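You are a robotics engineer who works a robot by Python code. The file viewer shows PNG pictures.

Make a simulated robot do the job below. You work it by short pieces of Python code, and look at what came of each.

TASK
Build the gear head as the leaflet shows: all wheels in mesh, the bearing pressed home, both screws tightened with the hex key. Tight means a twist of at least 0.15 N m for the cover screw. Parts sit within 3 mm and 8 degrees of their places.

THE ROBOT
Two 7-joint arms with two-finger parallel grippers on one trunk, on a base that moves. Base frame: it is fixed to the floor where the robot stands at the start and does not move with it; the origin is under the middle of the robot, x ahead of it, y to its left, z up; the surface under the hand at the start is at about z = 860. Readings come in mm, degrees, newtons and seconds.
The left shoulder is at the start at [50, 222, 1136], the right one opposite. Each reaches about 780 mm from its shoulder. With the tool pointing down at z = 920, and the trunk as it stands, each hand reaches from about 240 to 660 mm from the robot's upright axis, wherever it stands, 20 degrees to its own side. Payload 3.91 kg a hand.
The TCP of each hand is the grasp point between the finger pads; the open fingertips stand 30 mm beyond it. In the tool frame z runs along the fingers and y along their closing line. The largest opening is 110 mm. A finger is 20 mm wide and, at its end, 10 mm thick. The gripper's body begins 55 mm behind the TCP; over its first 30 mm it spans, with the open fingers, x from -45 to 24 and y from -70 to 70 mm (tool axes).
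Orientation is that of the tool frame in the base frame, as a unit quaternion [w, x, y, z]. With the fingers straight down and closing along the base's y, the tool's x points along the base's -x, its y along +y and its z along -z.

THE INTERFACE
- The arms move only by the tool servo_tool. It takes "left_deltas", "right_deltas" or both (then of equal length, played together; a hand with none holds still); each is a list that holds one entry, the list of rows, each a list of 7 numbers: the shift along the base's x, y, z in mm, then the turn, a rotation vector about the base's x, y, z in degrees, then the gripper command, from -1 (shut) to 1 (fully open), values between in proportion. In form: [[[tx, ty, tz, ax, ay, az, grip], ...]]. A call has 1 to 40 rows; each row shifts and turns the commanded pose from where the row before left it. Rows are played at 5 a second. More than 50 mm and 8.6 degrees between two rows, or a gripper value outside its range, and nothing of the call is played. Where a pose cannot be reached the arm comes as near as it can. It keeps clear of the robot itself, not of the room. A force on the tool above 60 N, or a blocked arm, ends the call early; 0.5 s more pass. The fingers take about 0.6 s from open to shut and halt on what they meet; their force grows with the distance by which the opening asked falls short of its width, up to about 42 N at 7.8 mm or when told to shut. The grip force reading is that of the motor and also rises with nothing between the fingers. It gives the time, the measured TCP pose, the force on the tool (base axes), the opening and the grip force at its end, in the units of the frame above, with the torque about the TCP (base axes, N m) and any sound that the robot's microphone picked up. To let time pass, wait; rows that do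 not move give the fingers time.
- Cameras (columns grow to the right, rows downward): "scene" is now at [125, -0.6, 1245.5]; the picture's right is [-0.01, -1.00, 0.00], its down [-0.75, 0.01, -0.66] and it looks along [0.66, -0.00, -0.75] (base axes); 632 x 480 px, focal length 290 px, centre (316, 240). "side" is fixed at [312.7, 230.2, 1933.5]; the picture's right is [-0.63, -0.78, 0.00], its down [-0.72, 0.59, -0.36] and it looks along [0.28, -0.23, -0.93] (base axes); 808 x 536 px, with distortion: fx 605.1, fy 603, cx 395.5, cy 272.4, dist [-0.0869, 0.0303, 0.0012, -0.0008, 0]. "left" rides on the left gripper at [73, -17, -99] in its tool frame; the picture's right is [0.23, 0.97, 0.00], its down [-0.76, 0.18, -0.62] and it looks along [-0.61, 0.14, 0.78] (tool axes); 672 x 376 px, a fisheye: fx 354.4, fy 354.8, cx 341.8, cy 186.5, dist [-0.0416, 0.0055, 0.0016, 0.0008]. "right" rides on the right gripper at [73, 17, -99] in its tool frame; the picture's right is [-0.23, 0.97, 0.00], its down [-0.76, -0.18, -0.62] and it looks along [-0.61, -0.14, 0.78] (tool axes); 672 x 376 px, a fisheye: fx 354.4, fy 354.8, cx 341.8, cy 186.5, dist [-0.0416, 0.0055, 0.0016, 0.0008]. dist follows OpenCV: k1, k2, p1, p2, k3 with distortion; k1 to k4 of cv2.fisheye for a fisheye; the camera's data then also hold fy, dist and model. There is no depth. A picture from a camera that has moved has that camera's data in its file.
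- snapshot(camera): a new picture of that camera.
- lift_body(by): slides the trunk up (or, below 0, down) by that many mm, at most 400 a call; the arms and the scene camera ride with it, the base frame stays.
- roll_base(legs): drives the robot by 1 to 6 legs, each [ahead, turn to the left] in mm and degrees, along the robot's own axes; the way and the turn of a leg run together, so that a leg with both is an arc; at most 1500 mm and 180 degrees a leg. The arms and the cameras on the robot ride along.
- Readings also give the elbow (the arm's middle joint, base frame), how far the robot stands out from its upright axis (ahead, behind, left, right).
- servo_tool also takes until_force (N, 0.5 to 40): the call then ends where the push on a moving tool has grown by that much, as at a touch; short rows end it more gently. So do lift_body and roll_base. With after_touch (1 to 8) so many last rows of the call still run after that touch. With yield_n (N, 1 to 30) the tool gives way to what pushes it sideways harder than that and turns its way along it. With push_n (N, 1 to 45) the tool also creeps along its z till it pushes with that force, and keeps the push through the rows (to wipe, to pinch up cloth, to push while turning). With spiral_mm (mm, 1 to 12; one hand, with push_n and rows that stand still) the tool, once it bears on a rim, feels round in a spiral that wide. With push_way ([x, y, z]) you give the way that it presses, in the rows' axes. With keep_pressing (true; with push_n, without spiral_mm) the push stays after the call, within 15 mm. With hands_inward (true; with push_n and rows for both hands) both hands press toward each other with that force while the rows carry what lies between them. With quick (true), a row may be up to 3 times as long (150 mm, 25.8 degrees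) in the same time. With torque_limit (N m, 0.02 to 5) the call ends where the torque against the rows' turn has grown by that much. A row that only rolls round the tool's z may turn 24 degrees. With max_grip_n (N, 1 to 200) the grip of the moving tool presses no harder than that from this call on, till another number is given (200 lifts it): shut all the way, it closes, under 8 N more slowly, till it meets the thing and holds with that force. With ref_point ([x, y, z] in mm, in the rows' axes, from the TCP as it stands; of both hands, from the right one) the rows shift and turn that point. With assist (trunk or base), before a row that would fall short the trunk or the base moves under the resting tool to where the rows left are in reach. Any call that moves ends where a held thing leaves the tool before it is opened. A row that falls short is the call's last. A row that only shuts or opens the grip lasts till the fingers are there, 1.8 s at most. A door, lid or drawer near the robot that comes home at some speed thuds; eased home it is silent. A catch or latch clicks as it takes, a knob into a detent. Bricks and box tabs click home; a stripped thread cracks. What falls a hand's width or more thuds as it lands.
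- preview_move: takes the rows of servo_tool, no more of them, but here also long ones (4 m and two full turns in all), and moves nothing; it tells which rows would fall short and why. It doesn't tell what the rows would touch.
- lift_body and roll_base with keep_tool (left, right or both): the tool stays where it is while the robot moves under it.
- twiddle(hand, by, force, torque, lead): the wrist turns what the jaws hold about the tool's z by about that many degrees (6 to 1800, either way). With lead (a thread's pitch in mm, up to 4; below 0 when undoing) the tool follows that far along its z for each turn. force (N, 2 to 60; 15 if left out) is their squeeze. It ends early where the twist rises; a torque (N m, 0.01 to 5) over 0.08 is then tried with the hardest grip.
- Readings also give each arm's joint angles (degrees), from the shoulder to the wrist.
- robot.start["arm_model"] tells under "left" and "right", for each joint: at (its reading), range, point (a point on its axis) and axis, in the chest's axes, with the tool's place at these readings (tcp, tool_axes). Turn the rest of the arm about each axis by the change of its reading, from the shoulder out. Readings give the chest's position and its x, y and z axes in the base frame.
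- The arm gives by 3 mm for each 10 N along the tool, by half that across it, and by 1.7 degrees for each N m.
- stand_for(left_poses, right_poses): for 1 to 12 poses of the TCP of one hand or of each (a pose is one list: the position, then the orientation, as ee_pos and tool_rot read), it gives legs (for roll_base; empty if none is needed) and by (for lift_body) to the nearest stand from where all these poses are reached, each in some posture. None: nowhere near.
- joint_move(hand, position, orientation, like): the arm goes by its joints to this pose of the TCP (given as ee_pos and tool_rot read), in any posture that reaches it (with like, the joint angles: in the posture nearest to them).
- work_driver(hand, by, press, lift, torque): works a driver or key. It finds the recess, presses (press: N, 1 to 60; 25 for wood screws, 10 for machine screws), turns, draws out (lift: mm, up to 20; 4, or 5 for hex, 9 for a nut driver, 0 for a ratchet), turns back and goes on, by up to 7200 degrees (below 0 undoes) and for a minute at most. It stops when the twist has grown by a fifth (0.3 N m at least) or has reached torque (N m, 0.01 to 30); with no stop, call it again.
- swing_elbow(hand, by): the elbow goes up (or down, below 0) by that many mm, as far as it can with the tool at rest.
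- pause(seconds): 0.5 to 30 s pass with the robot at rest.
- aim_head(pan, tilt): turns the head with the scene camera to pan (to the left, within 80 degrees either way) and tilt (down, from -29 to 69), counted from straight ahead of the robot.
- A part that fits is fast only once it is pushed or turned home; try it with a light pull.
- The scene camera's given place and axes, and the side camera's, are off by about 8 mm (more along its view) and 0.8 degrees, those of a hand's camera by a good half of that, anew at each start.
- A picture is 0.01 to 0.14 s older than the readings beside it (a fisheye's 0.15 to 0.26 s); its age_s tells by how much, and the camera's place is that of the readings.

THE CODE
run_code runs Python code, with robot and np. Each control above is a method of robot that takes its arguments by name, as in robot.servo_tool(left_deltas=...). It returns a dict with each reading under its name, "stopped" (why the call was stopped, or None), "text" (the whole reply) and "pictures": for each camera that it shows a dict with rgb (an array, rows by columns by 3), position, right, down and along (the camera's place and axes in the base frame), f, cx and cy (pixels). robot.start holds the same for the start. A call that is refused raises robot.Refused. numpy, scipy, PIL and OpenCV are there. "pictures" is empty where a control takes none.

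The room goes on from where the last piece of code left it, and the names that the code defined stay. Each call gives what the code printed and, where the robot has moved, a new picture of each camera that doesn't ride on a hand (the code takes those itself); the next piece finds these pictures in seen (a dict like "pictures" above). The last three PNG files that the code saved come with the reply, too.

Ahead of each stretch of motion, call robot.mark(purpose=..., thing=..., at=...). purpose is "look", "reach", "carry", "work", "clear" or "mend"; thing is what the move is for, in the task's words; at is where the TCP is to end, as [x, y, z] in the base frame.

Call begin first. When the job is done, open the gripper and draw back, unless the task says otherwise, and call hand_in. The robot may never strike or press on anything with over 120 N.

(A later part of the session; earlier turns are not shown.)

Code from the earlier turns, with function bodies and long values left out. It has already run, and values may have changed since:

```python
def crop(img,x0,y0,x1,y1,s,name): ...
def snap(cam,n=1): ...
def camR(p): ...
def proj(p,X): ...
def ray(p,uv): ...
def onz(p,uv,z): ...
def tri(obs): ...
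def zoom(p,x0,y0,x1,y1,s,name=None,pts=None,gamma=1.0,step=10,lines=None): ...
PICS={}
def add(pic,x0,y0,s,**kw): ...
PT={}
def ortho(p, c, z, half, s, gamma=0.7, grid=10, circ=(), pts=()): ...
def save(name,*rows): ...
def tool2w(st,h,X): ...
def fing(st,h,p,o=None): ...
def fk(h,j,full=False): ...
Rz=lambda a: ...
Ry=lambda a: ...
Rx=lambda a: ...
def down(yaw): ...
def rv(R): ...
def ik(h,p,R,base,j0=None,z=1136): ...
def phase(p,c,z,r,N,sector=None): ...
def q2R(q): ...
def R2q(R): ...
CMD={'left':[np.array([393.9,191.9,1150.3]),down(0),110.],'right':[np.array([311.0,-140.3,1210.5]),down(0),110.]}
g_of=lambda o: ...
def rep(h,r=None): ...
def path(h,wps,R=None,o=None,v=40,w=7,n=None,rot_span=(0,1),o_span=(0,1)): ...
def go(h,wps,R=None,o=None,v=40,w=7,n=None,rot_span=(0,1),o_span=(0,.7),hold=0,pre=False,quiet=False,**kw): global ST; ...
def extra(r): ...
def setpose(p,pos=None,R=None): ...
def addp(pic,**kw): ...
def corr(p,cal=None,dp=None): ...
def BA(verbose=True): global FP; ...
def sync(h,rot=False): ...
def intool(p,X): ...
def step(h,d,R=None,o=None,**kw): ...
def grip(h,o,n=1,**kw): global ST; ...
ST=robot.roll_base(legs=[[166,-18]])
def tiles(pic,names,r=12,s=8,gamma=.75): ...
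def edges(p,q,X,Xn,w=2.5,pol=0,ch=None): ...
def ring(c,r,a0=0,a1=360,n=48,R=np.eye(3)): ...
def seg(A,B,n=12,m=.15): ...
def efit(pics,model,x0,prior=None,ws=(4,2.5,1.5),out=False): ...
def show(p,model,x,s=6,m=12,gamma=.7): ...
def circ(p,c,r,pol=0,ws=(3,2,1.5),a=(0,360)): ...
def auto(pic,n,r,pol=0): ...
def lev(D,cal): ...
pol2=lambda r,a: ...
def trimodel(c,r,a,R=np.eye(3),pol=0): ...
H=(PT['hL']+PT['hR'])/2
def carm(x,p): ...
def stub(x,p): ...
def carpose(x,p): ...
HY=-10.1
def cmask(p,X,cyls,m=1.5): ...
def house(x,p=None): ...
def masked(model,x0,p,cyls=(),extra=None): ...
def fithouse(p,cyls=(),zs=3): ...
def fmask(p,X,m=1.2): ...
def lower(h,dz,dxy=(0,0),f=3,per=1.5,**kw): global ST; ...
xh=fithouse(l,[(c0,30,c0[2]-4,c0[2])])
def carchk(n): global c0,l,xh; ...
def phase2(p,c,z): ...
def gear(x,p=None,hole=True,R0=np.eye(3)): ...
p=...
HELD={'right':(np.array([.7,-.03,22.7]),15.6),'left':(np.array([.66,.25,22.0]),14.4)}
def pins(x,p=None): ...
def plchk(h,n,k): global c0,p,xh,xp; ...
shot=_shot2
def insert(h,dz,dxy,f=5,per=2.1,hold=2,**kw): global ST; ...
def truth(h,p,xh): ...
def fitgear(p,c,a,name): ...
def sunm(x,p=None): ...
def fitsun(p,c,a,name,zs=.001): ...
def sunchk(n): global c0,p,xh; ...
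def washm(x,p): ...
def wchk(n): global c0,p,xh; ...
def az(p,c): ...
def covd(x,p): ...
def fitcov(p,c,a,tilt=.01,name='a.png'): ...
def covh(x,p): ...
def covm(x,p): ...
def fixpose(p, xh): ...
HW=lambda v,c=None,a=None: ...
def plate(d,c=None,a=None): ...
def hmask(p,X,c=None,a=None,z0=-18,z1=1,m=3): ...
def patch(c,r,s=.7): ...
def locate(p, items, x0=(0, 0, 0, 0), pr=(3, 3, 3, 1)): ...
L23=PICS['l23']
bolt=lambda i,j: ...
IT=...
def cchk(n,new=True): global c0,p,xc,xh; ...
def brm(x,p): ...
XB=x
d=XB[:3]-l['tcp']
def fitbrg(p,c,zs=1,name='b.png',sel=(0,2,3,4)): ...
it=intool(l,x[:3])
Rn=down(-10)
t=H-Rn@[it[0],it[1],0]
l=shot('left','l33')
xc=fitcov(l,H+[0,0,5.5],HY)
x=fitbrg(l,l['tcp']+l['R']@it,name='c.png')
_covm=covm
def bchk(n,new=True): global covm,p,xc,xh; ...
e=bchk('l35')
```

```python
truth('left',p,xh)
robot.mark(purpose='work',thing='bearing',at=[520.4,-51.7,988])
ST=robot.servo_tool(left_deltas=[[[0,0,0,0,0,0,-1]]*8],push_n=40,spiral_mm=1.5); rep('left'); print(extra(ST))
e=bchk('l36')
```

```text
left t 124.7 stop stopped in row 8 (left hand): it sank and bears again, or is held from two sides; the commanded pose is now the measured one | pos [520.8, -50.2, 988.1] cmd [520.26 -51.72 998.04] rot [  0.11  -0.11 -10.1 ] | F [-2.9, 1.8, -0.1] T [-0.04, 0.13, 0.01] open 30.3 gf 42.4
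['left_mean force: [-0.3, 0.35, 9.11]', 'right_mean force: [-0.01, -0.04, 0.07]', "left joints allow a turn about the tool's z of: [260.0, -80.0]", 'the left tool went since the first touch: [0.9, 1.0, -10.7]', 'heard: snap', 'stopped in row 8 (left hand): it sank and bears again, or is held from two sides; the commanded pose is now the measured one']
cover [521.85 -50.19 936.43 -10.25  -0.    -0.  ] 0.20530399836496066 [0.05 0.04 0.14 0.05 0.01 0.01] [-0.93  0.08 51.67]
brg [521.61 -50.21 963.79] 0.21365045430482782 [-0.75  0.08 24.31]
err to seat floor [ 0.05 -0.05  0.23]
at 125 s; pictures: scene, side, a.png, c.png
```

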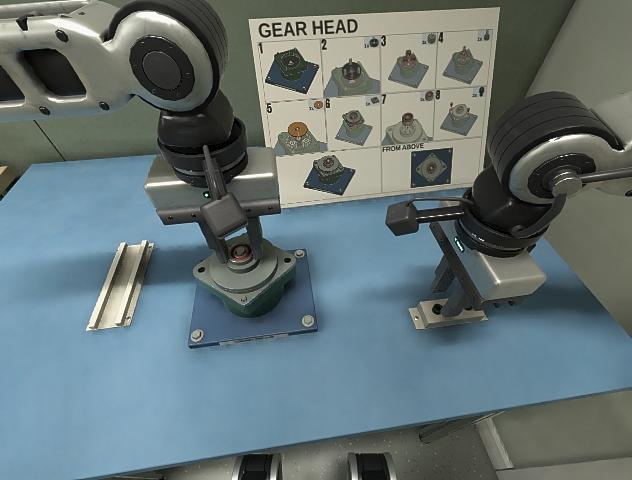

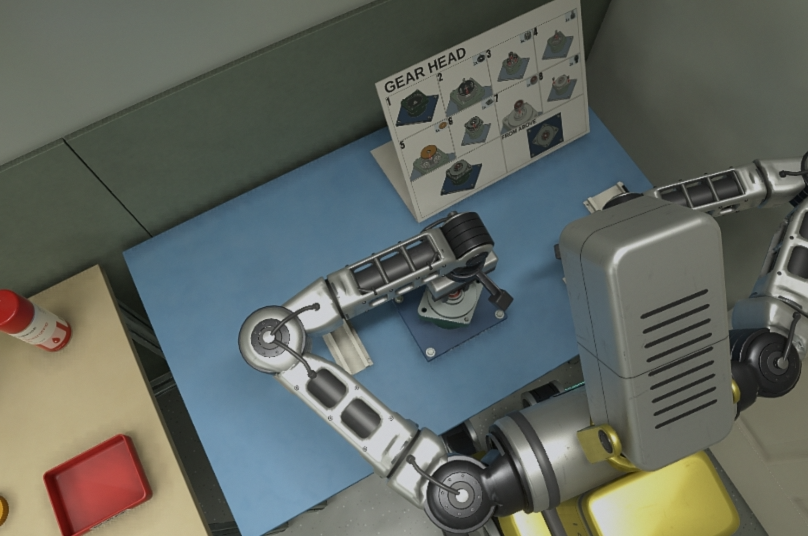

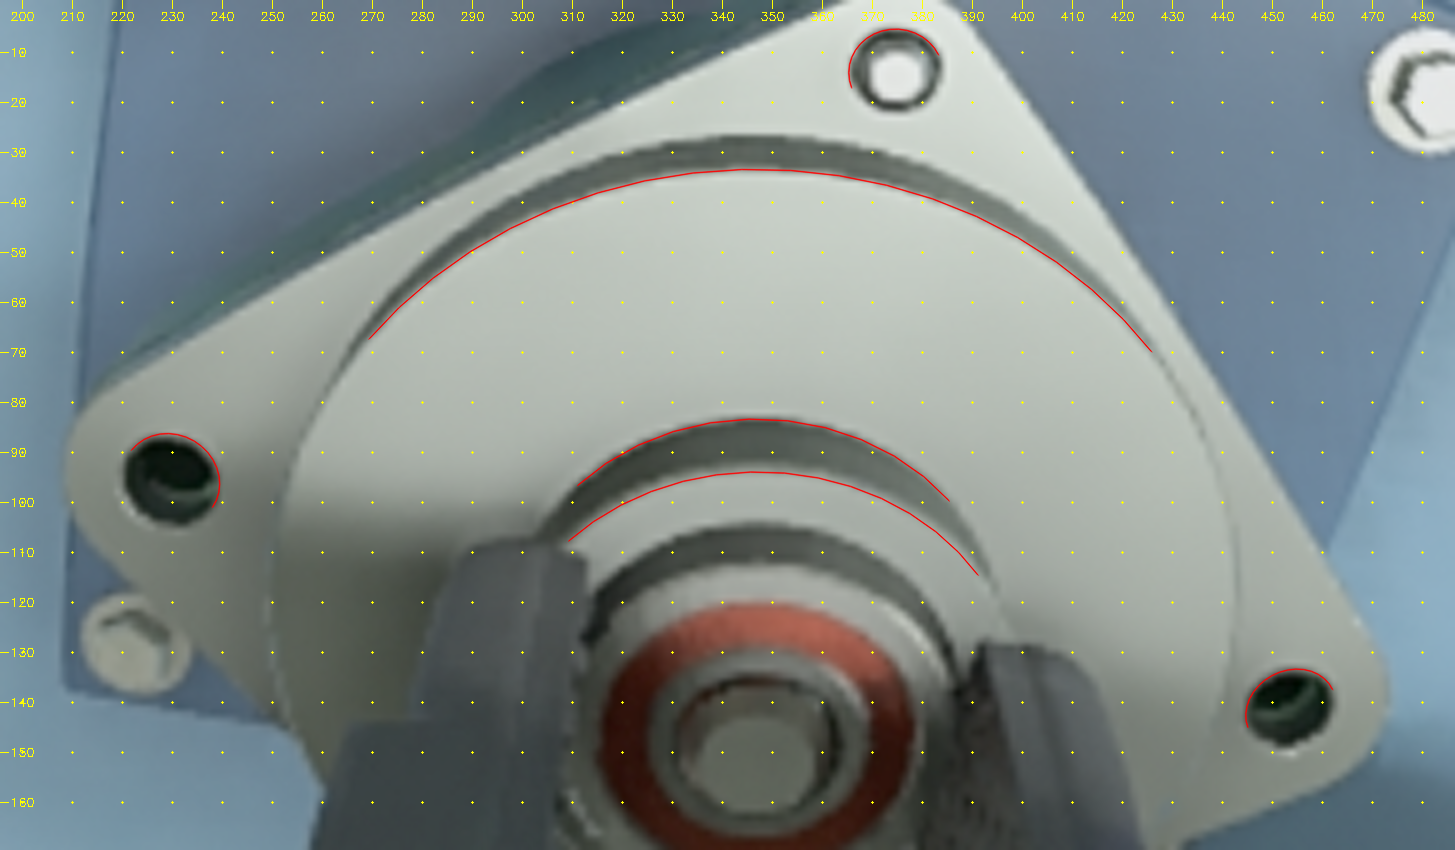

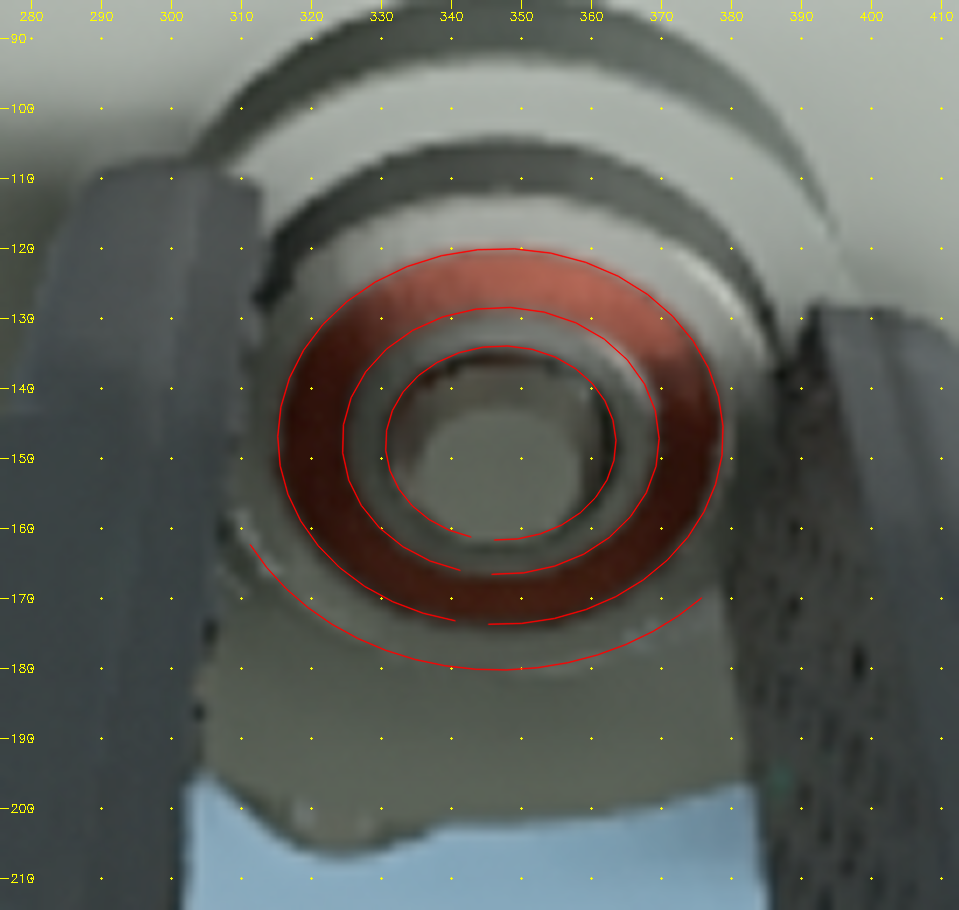

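```python
truth('left',p,xh); CMD['left'][1]=q2R(ST['left_tool_rot'])
IT2=IT[:-1]+[(L23,bolt(1,-1))]
x0=locate(PICS['l36'],IT2); print('cover over housing',xc[:3]-x0[:3],xc[3]-x0[3])
ST=robot.servo_tool(left_deltas=[[[0,0,1,0,0,0,-1]]*2+[[0,0,0,0,0,0,-1]]*3],until_force=8); rep('left'); print(extra(ST))
e=bchk('l37'); x0=locate(p,IT2); print('cover over housing',xc[:3]-x0[:3],'tcp',p['tcp']-(x0[:3]-H))
```

```text
locate [ 0.25  0.68  0.32 -0.08] [np.float64(0.996), np.float64(0.988), np.float64(0.991), np.float64(0.796)]
cover over housing [0.08 0.51 5.7 ] -0.07030568354923439
left t 125.9 stop None | pos [520.9, -50.1, 988.2] cmd [520.47 -51.39 987.58] rot [  0.11   0.   -10.1 ] | F [-4.2, -1.5, -1.9] T [-0.03, 0.16, 0.01] open 30.3 gf 41.9
['left_mean force: [-3.13, -1.73, -1.96]', 'right_mean force: [0.05, -0.18, -0.06]', "left joints allow a turn about the tool's z of: [260.0, -80.0]"]
cover [521.87 -50.1  936.55 -10.23  -0.    -0.  ] 0.22267811629661646 [0.05 0.04 0.13 0.05 0.01 0.01] [-0.96  0.07 51.65]
brg [521.72 -50.16 963.72] 0.22161712818428816 [-0.82  0.04 24.48]
err to seat floor [ 0.05 -0.07  0.25]
locate [ 0.09  0.95  0.35 -0.1 ] [np.float64(0.996), np.float64(0.987), np.float64(0.994), np.float64(0.772)]
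cover over housing [0.25 0.33 5.79] tcp [520.81 -51.05 987.85]
at 126 s; pictures: scene, side, a.png, c.png
```

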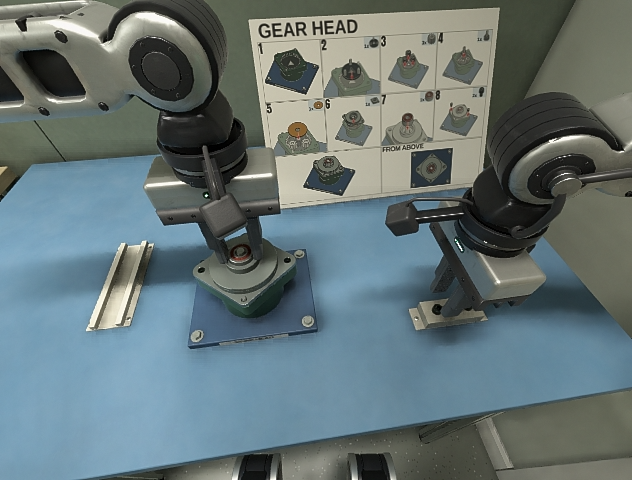

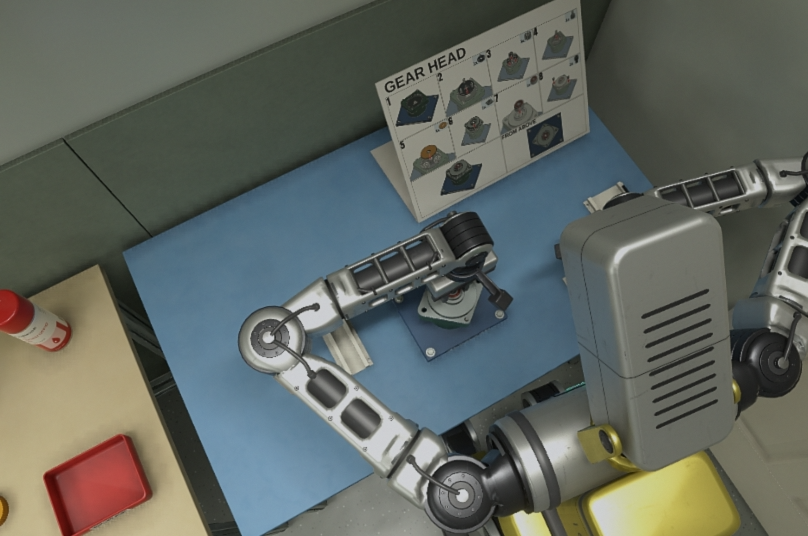

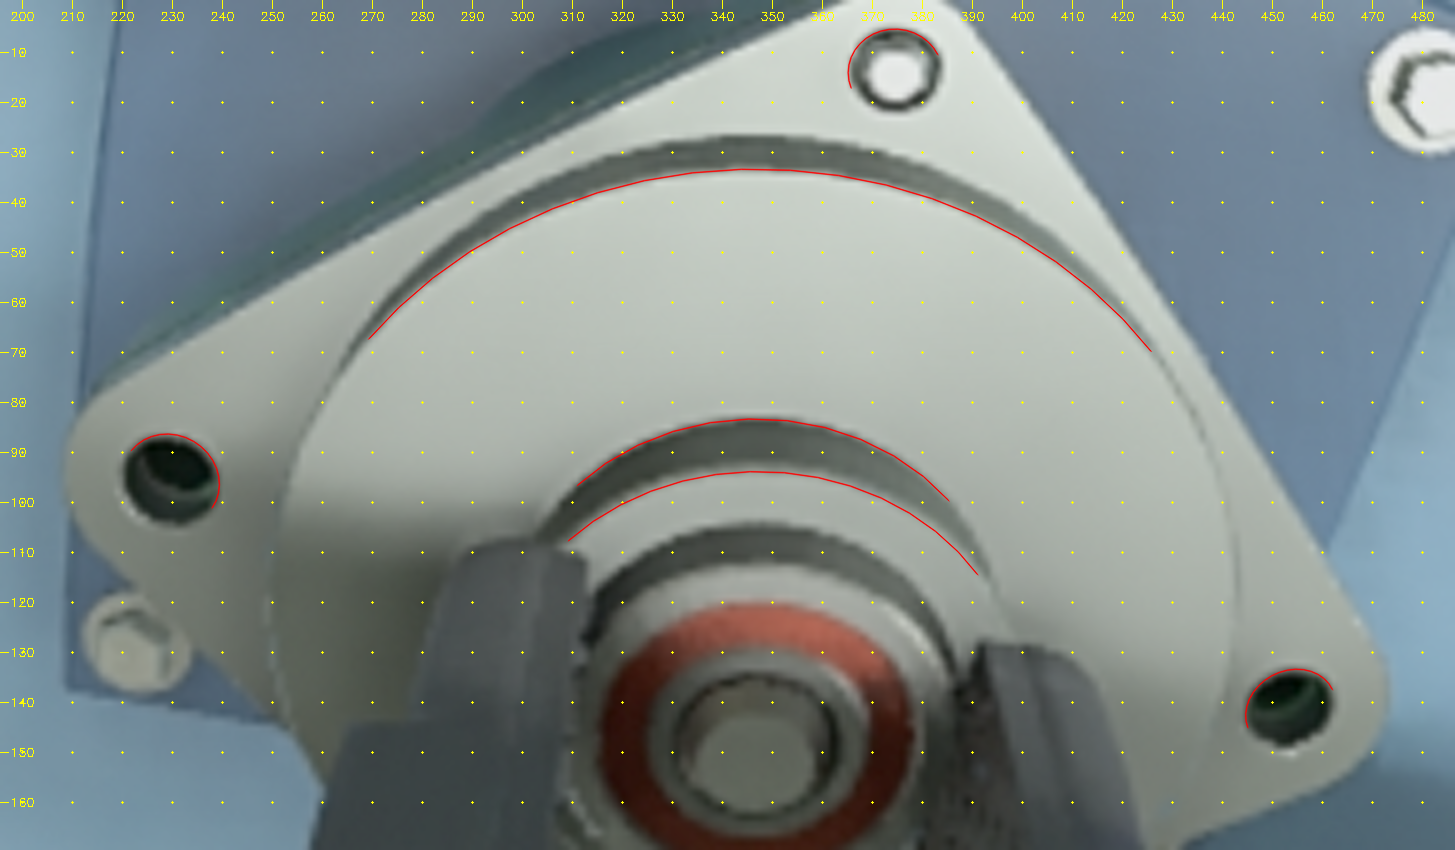

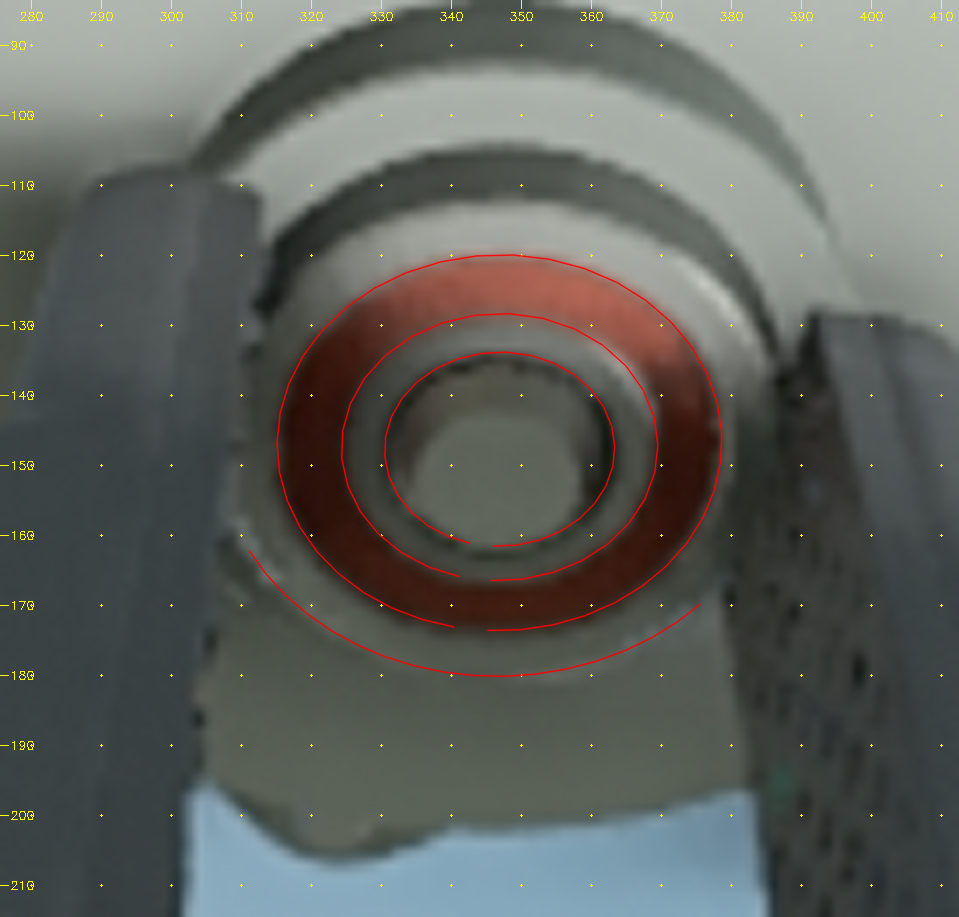

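```python
ST=robot.servo_tool(left_deltas=[[[0,0,1,0,0,0,-1]]*2+[[0,0,0,0,0,0,-1]]*3],until_force=7); rep('left'); print(extra(ST))
e=bchk('l38'); x0=locate(p,IT2); print('cover over housing',xc[:3]-x0[:3],'tcp',p['tcp']-(x0[:3]-H))
```

```text
left t 127.1 stop None | pos [520.1, -51.2, 989.0] cmd [520.47 -51.39 987.58] rot [ 0.    0.11 -9.98] | F [-4.1, -2.5, -3.5] T [-0.11, 0.17, 0.02] open 30.3 gf 42.0
['left_mean force: [-3.0, -1.94, -3.33]', 'right_mean force: [-0.19, -0.17, -0.09]', "left joints allow a turn about the tool's z of: [260.0, -80.0]"]
cover [521.   -51.28 937.26 -10.11  -0.    -0.  ] 0.2374102493213771 [0.05 0.04 0.14 0.06 0.01 0.01] [-1.    0.09 51.74]
brg [521.09 -51.22 964.12] 0.17362534062659415 [-1.03  0.16 24.88]
err to seat floor [ 0.07 -0.08  0.16]
locate [-0.84 -0.34 -0.26  0.05] [np.float64(0.996), np.float64(0.99), np.float64(0.992), np.float64(0.765)]
cover over housing [0.32 0.45 7.1 ] tcp [520.94 -50.86 989.26]
at 127 s; pictures: scene, side, a.png, c.png
```

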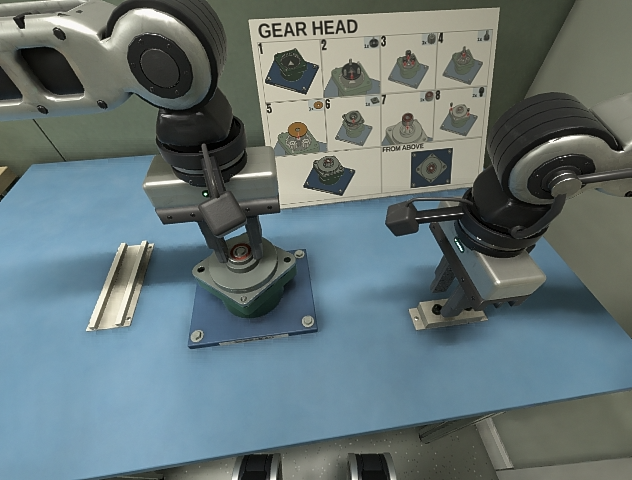

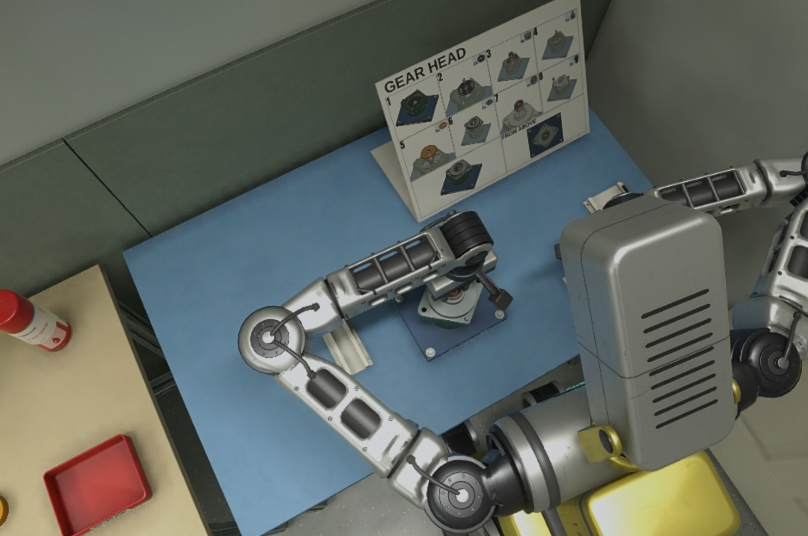

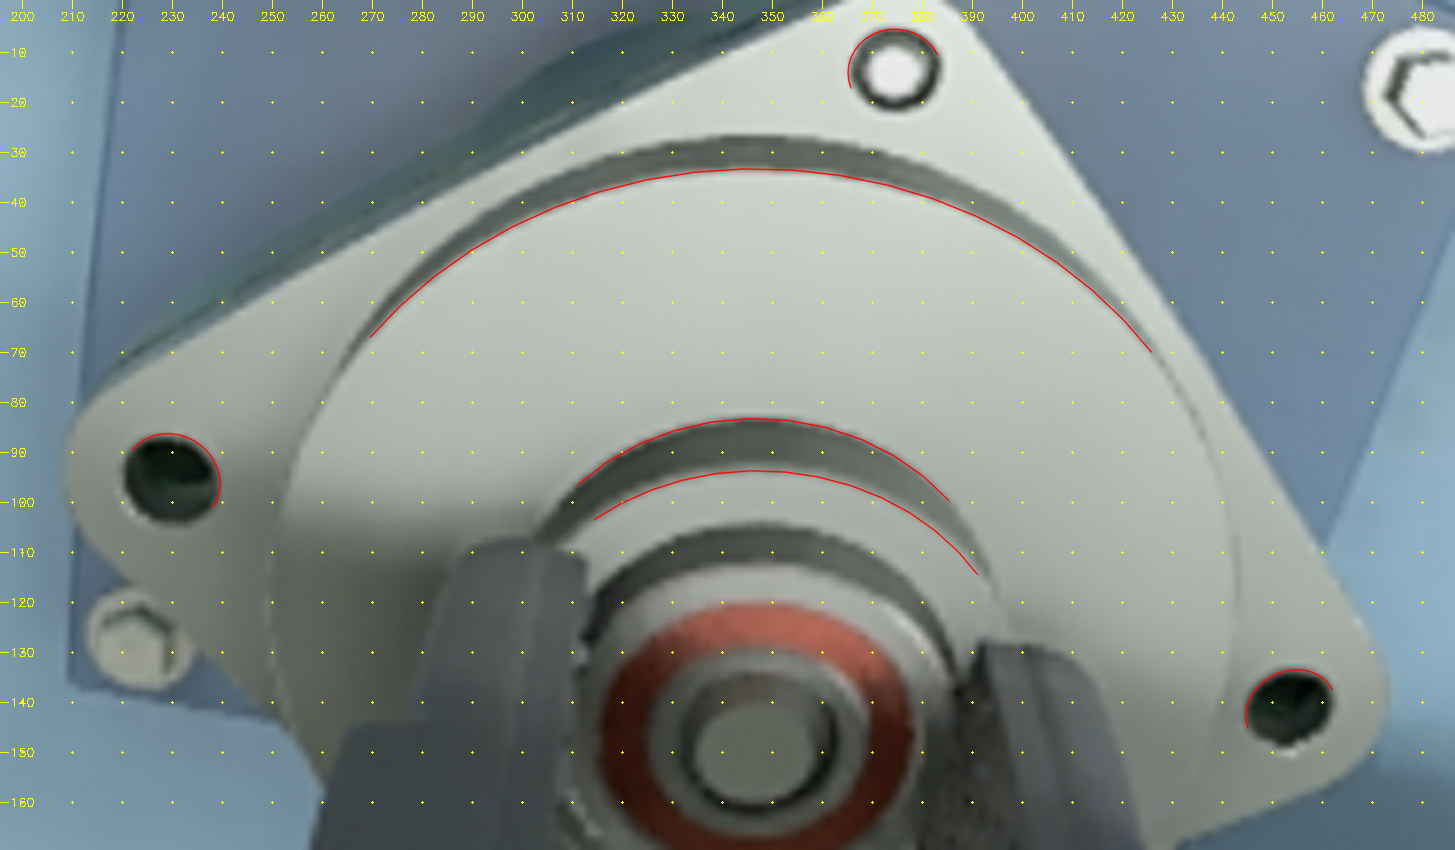

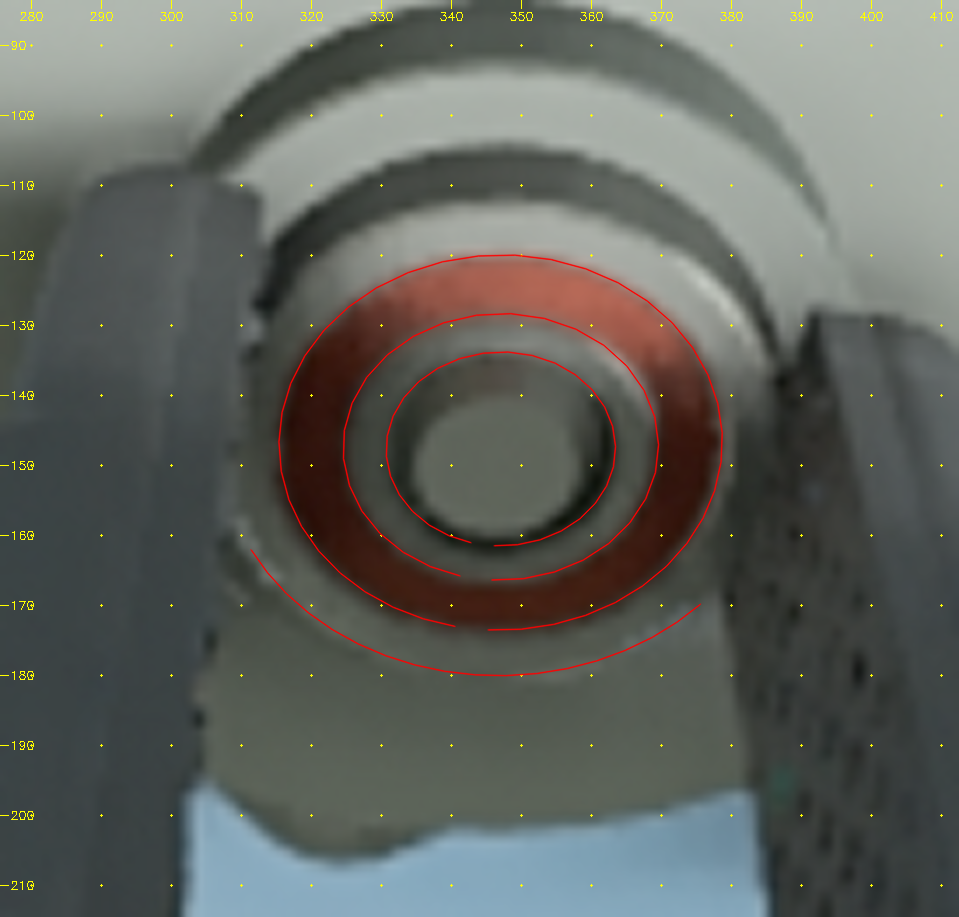

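```python
CMD['left'][0]=p['tcp']-(x0[:3]-H)
insert('left',8,[-.9,-.9],f=9,per=1.3,hold=0)
robot.mark(purpose='clear',thing='bearing',at=[580,215,1050])
grip('left',44,1)
e=bchk('l39'); x0=locate(p,IT2); print('cover over housing',xc[:3]-x0[:3],xc[3]-x0[3],'tcp',p['tcp']-(x0[:3]-H))
COV=np.array([*(H+xc[:3]-x0[:3]),HY+xc[3]-x0[3]]); fixpose(p,x0)
CMD['left'][0]=p['tcp']-(x0[:3]-H); CMD['left'][1]=down(-10)
go('left',[[520.5,-51.3,1045],[580,215,1050]],down(-18),26,v=42,o_span=(.4,.8))
r=PICS['r15']
def scm(x,p):
    a=az(p,np.array(x[:3])); c=np.array(x[:3])
    return [ring(c,x[3],a+95,a+270,24)+(-1,),ring(c-[0,0,x[4]],x[3],a-80,a+85,24)+(-1,)]
T=[]
for n in ['s1','s2']:
    PP=[PICS[k] for k in (['r1','scene2','scene0','right0'] if n=='s1' else ['r1','r2','r4','scene2','scene0','right0'])]
    x=efit(PP,scm,[*PT[n],6,7.5],ws=(3,2,1.5)); print(n,x,efit.rms,efit.sd); PT[n]=x[:3]
    y=efit([r],scm,x,prior=[3,3,.001,1,2],ws=(4,3,2,1.5)); print(y,efit.rms,intool(r,y[:3])); T.append(show(r,scm,y,10,8,.5)); T.append(ortho(r,y,y[2],9,24,gamma=.4,grid=2))
print(PT['btNL'],PT['btFR'])
save('a.png',T[:2],T[2:])
```

```text
left t 129.3 stop stopped in row 8 (left hand): the force on the tool changed by as much as was asked; the commanded pose now lies on the row's line, as far along as the tool got | pos [520.6, -50.7, 988.4] cmd [520.04 -51.76 988.4 ] rot [ 0.23 -0.11 -9.87] | F [-0.3, 2.5, -0.6] T [-0.03, 0.1, 0.0] open 30.3 gf 42.2
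["left joints allow a turn about the tool's z of: [260.0, -80.0]", "stopped in row 8 (left hand): the force on the tool changed by as much as was asked; the commanded pose now lies on the row's line, as far along as the tool got"]
left t 129.9 stop None | pos [521.4, -53.1, 988.3] cmd [520.04 -51.76 988.4 ] rot [ 0.11 -0.11 -9.87] | F [0.9, 0.9, -0.3] T [-0.01, 0.01, 0.01] open 44.1 gf 0.0
['left_mean force: [0.04, 1.14, -0.24]', 'right_mean force: [-0.26, 0.16, -0.39]', "left joints allow a turn about the tool's z of: [260.0, -80.0]"]
cover [522.36 -51.87 936.62 -10.06  -0.    -0.  ] 0.2600761181772291 [0.05 0.04 0.14 0.06 0.01 0.01] [-0.64  1.26 51.68]
brg [522.18 -51.94 963.81] 0.2092522062871712 [-0.53  1.23 24.5 ]
err to seat floor [-0.04  1.16  0.22]
locate [ 0.49 -0.65  0.36  0.07] [np.float64(0.997), np.float64(0.988), np.float64(0.991), np.float64(0.777)]
cover over housing [0.35 0.16 5.85] -0.02965930947422102 tcp [520.91 -52.45 987.94]
left t 132.8 stop None | pos [579.6, 214.5, 1050.2] cmd [ 580.  215. 1050.] rot [  0.    -0.12 -18.06] | F [-0.1, -0.4, -0.2] T [0.01, 0.0, -0.01] open 24.9 gf 0.1
s1 [ 409.34 -282.95  886.35    6.07    7.63] 0.16077030983153637 [0.17 0.18 0.32 0.08 0.28]
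[ 408.6  -282.75  886.35    6.23    8.02] 0.11741622616190259 [ 0.61 -0.17 48.95]
s2 [ 401.56 -326.14  886.07    6.27    7.26] 0.18825283457938619 [0.05 0.06 0.1  0.04 0.15]
[ 400.85 -325.98  886.07    6.17    7.79] 0.10888859309236204 [-43.31  -0.43  49.28]
[ 396.55 -262.03  878.74] [ 413.87 -346.88  878.7 ]
at 133 s; pictures: scene, side, c.png, a.png
```

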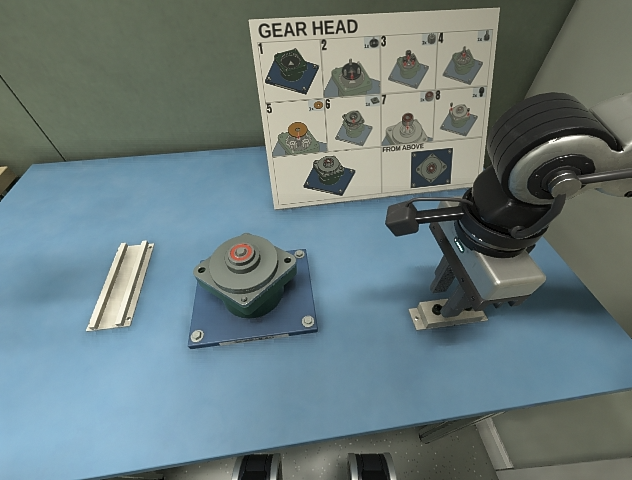

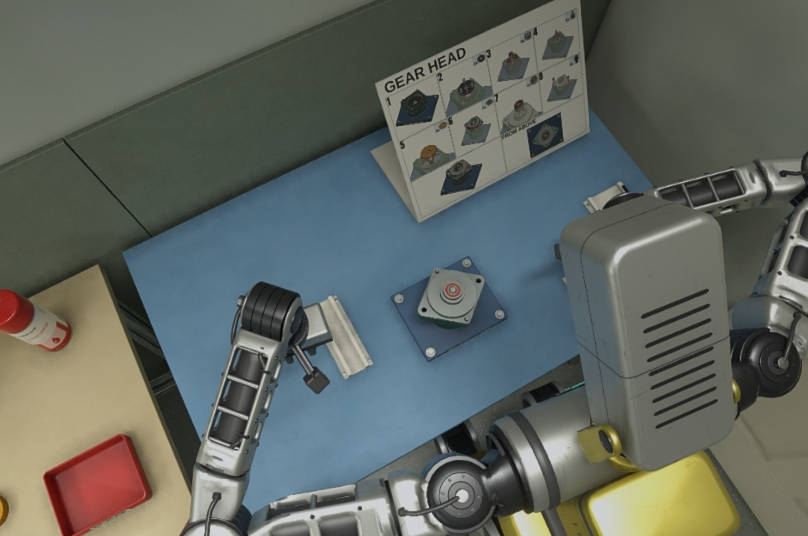

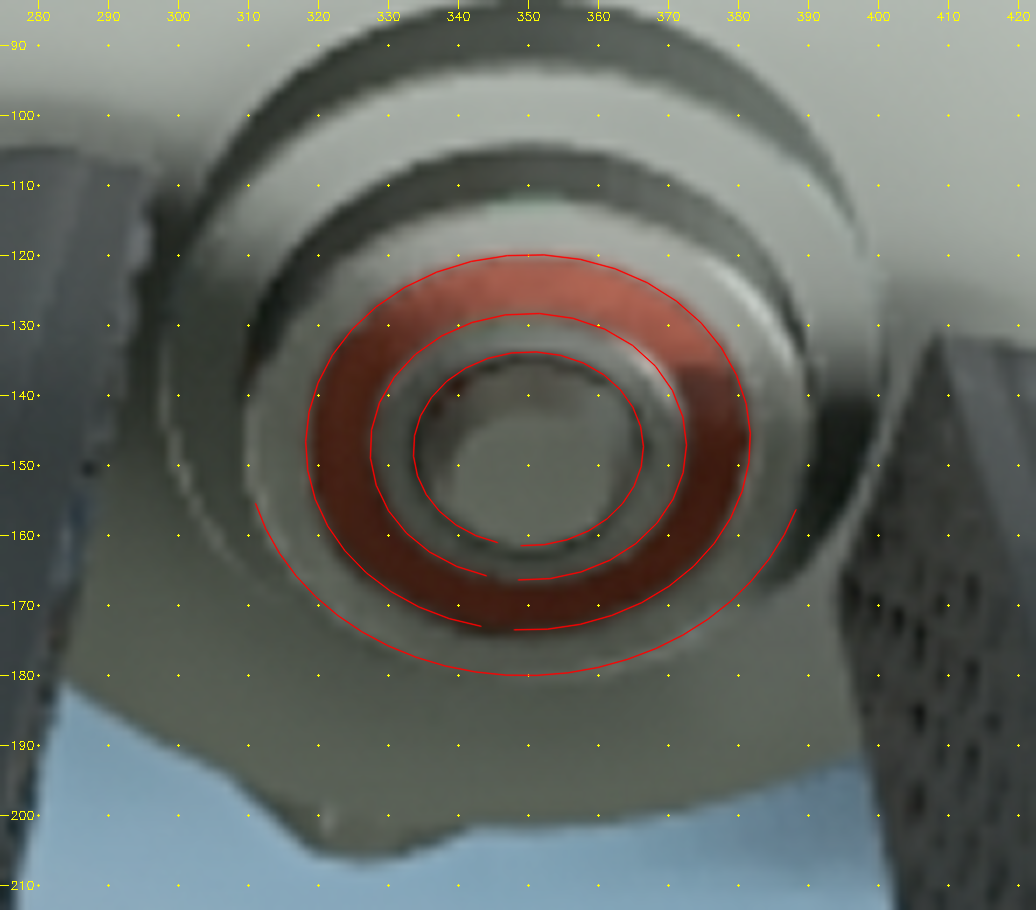

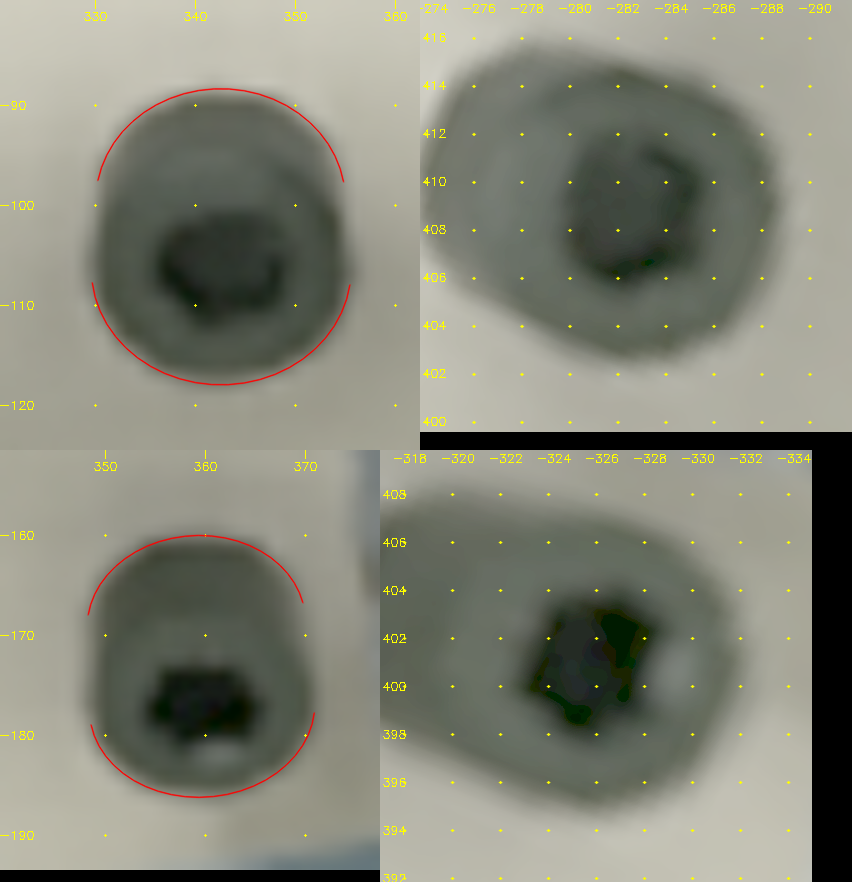

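```python
robot.mark(purpose='reach',thing='cover screw',at=[409.3,-283,910])
CMD['right'][0]=np.array([409.2,-283.5,935.3])
step('right',[.1,.55,-25.3],v=14,hold=2)
r=shot('right','r16'); y=efit([r],scm,[*PT['s1'],6.2,7.9],prior=[3,3,.001,.01,.01],ws=(5,3,2,1.5)); print(y,efit.rms,intool(r,y[:3])); a=show(r,scm,y,8,30,.5)
it=intool(r,y[:3]); assert np.abs(it[:2]).max()<1.8
grip('right',0,2,max_grip_n=25)
r=shot('right','r17'); m=masked(scm,y,r); y=efit([r],m,[*r['tcp'][:2],*y[2:]],prior=[3,3,.001,.01,.01],ws=(5,3,2,1.5)); print(y,efit.rms,intool(r,y[:3])); save('a.png',[a,show(r,m,y,8,30,.5)])
```

```text
right t 133.9 stop None | pos [408.9, -283.1, 910.4] cmd [ 409.3  -282.95  910.  ] rot [ -0.    -0.   -99.82] | F [-1.1, -0.1, -0.1] T [0.0, -0.02, 0.02] open 23.9 gf 0.1
[ 408.84 -283.95  886.35    6.31    7.9 ] 0.11455601175894337 [-0.84  0.09 24.05]
right t 134.9 stop None | pos [408.9, -283.2, 910.6] cmd [ 409.3  -282.95  910.  ] rot [ -0.    -0.13 -99.82] | F [0.5, -0.6, 0.3] T [0.01, -0.06, -0.01] open 12.1 gf 22.1
['left_mean force: [0.06, -0.23, -0.24]', 'right_mean force: [-0.06, -0.16, -0.27]', "right joints allow a turn about the tool's z of: [190.0, -150.0]"]
[ 408.71 -284.03  886.35    6.31    7.9 ] 0.15562594167419902 [-0.82 -0.09 24.25]
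at 135 s; pictures: scene, side, a.png
```

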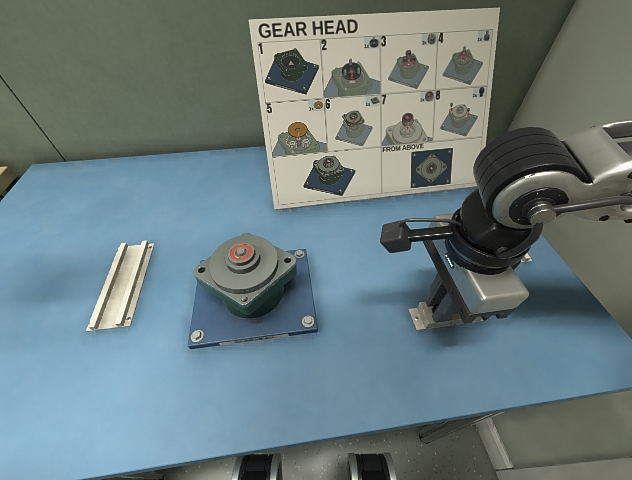

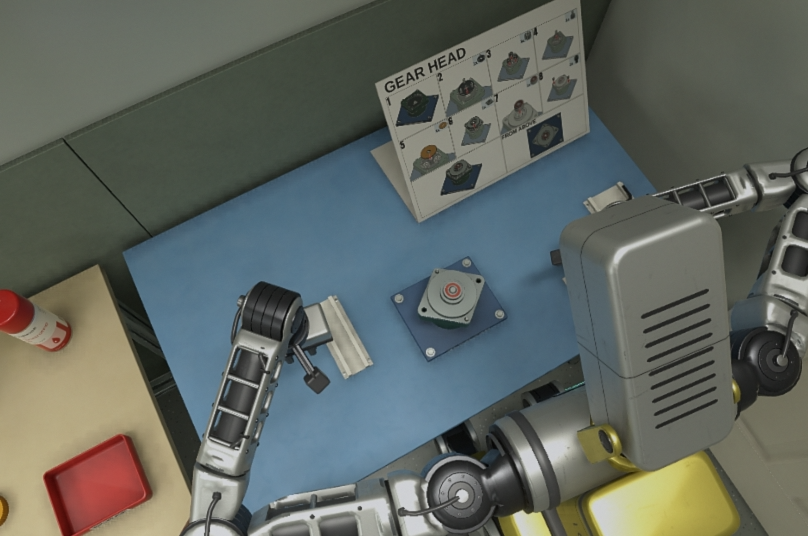

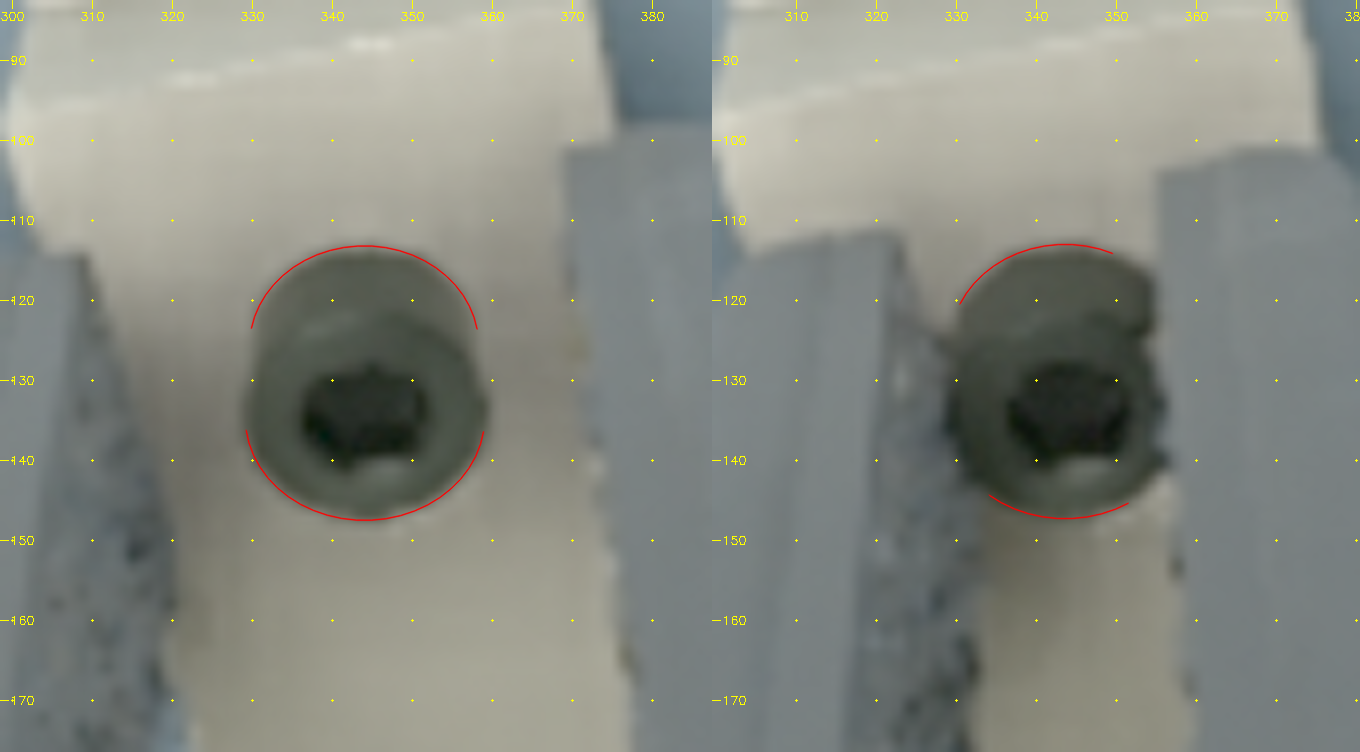

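```python
HELD['right']=(np.array([-.75,-.05,24.05]),0)
robot.mark(purpose='carry',thing='cover screw',at=[531.4,3.4,978])
Rn=down(-100); t=PT['hL']+[.15,.1,0]-Rn@[-.75,-.05,0]
W=[[409.3,-282.95,1030],[t[0],t[1],1050],[t[0],t[1],993]]
go('right',W,Rn,pre=True)
go('right',W,Rn,v=38,hold=3)
r=shot('right','r18'); sc=shot('scene','scene8')
zoom(r,220,20,480,240,5,'a.png',gamma=.6,step=20,pts=np.vstack([proj(corr(r),c[0]) for c in _covm([*COV,0,0],r)]))
c0=r['tcp']+r['R']@HELD['right'][0]
zoom(sc,170,225,235,290,14,'b.png',gamma=.6,pts=proj(corr(sc),[c0-[0,0,k] for k in (0,8,18,24,28)]))
```

```text
17 every row is in reach
right t 139.2 stop None | pos [531.0, 2.4, 994.2] cmd [531.5    3.46 993.  ] rot [ -0.    -0.13 -99.82] | F [0.1, -0.2, 0.7] T [0.01, -0.01, 0.02] open 12.1 gf 22.1
at 139 s; pictures: scene, side, a.png, b.png
```

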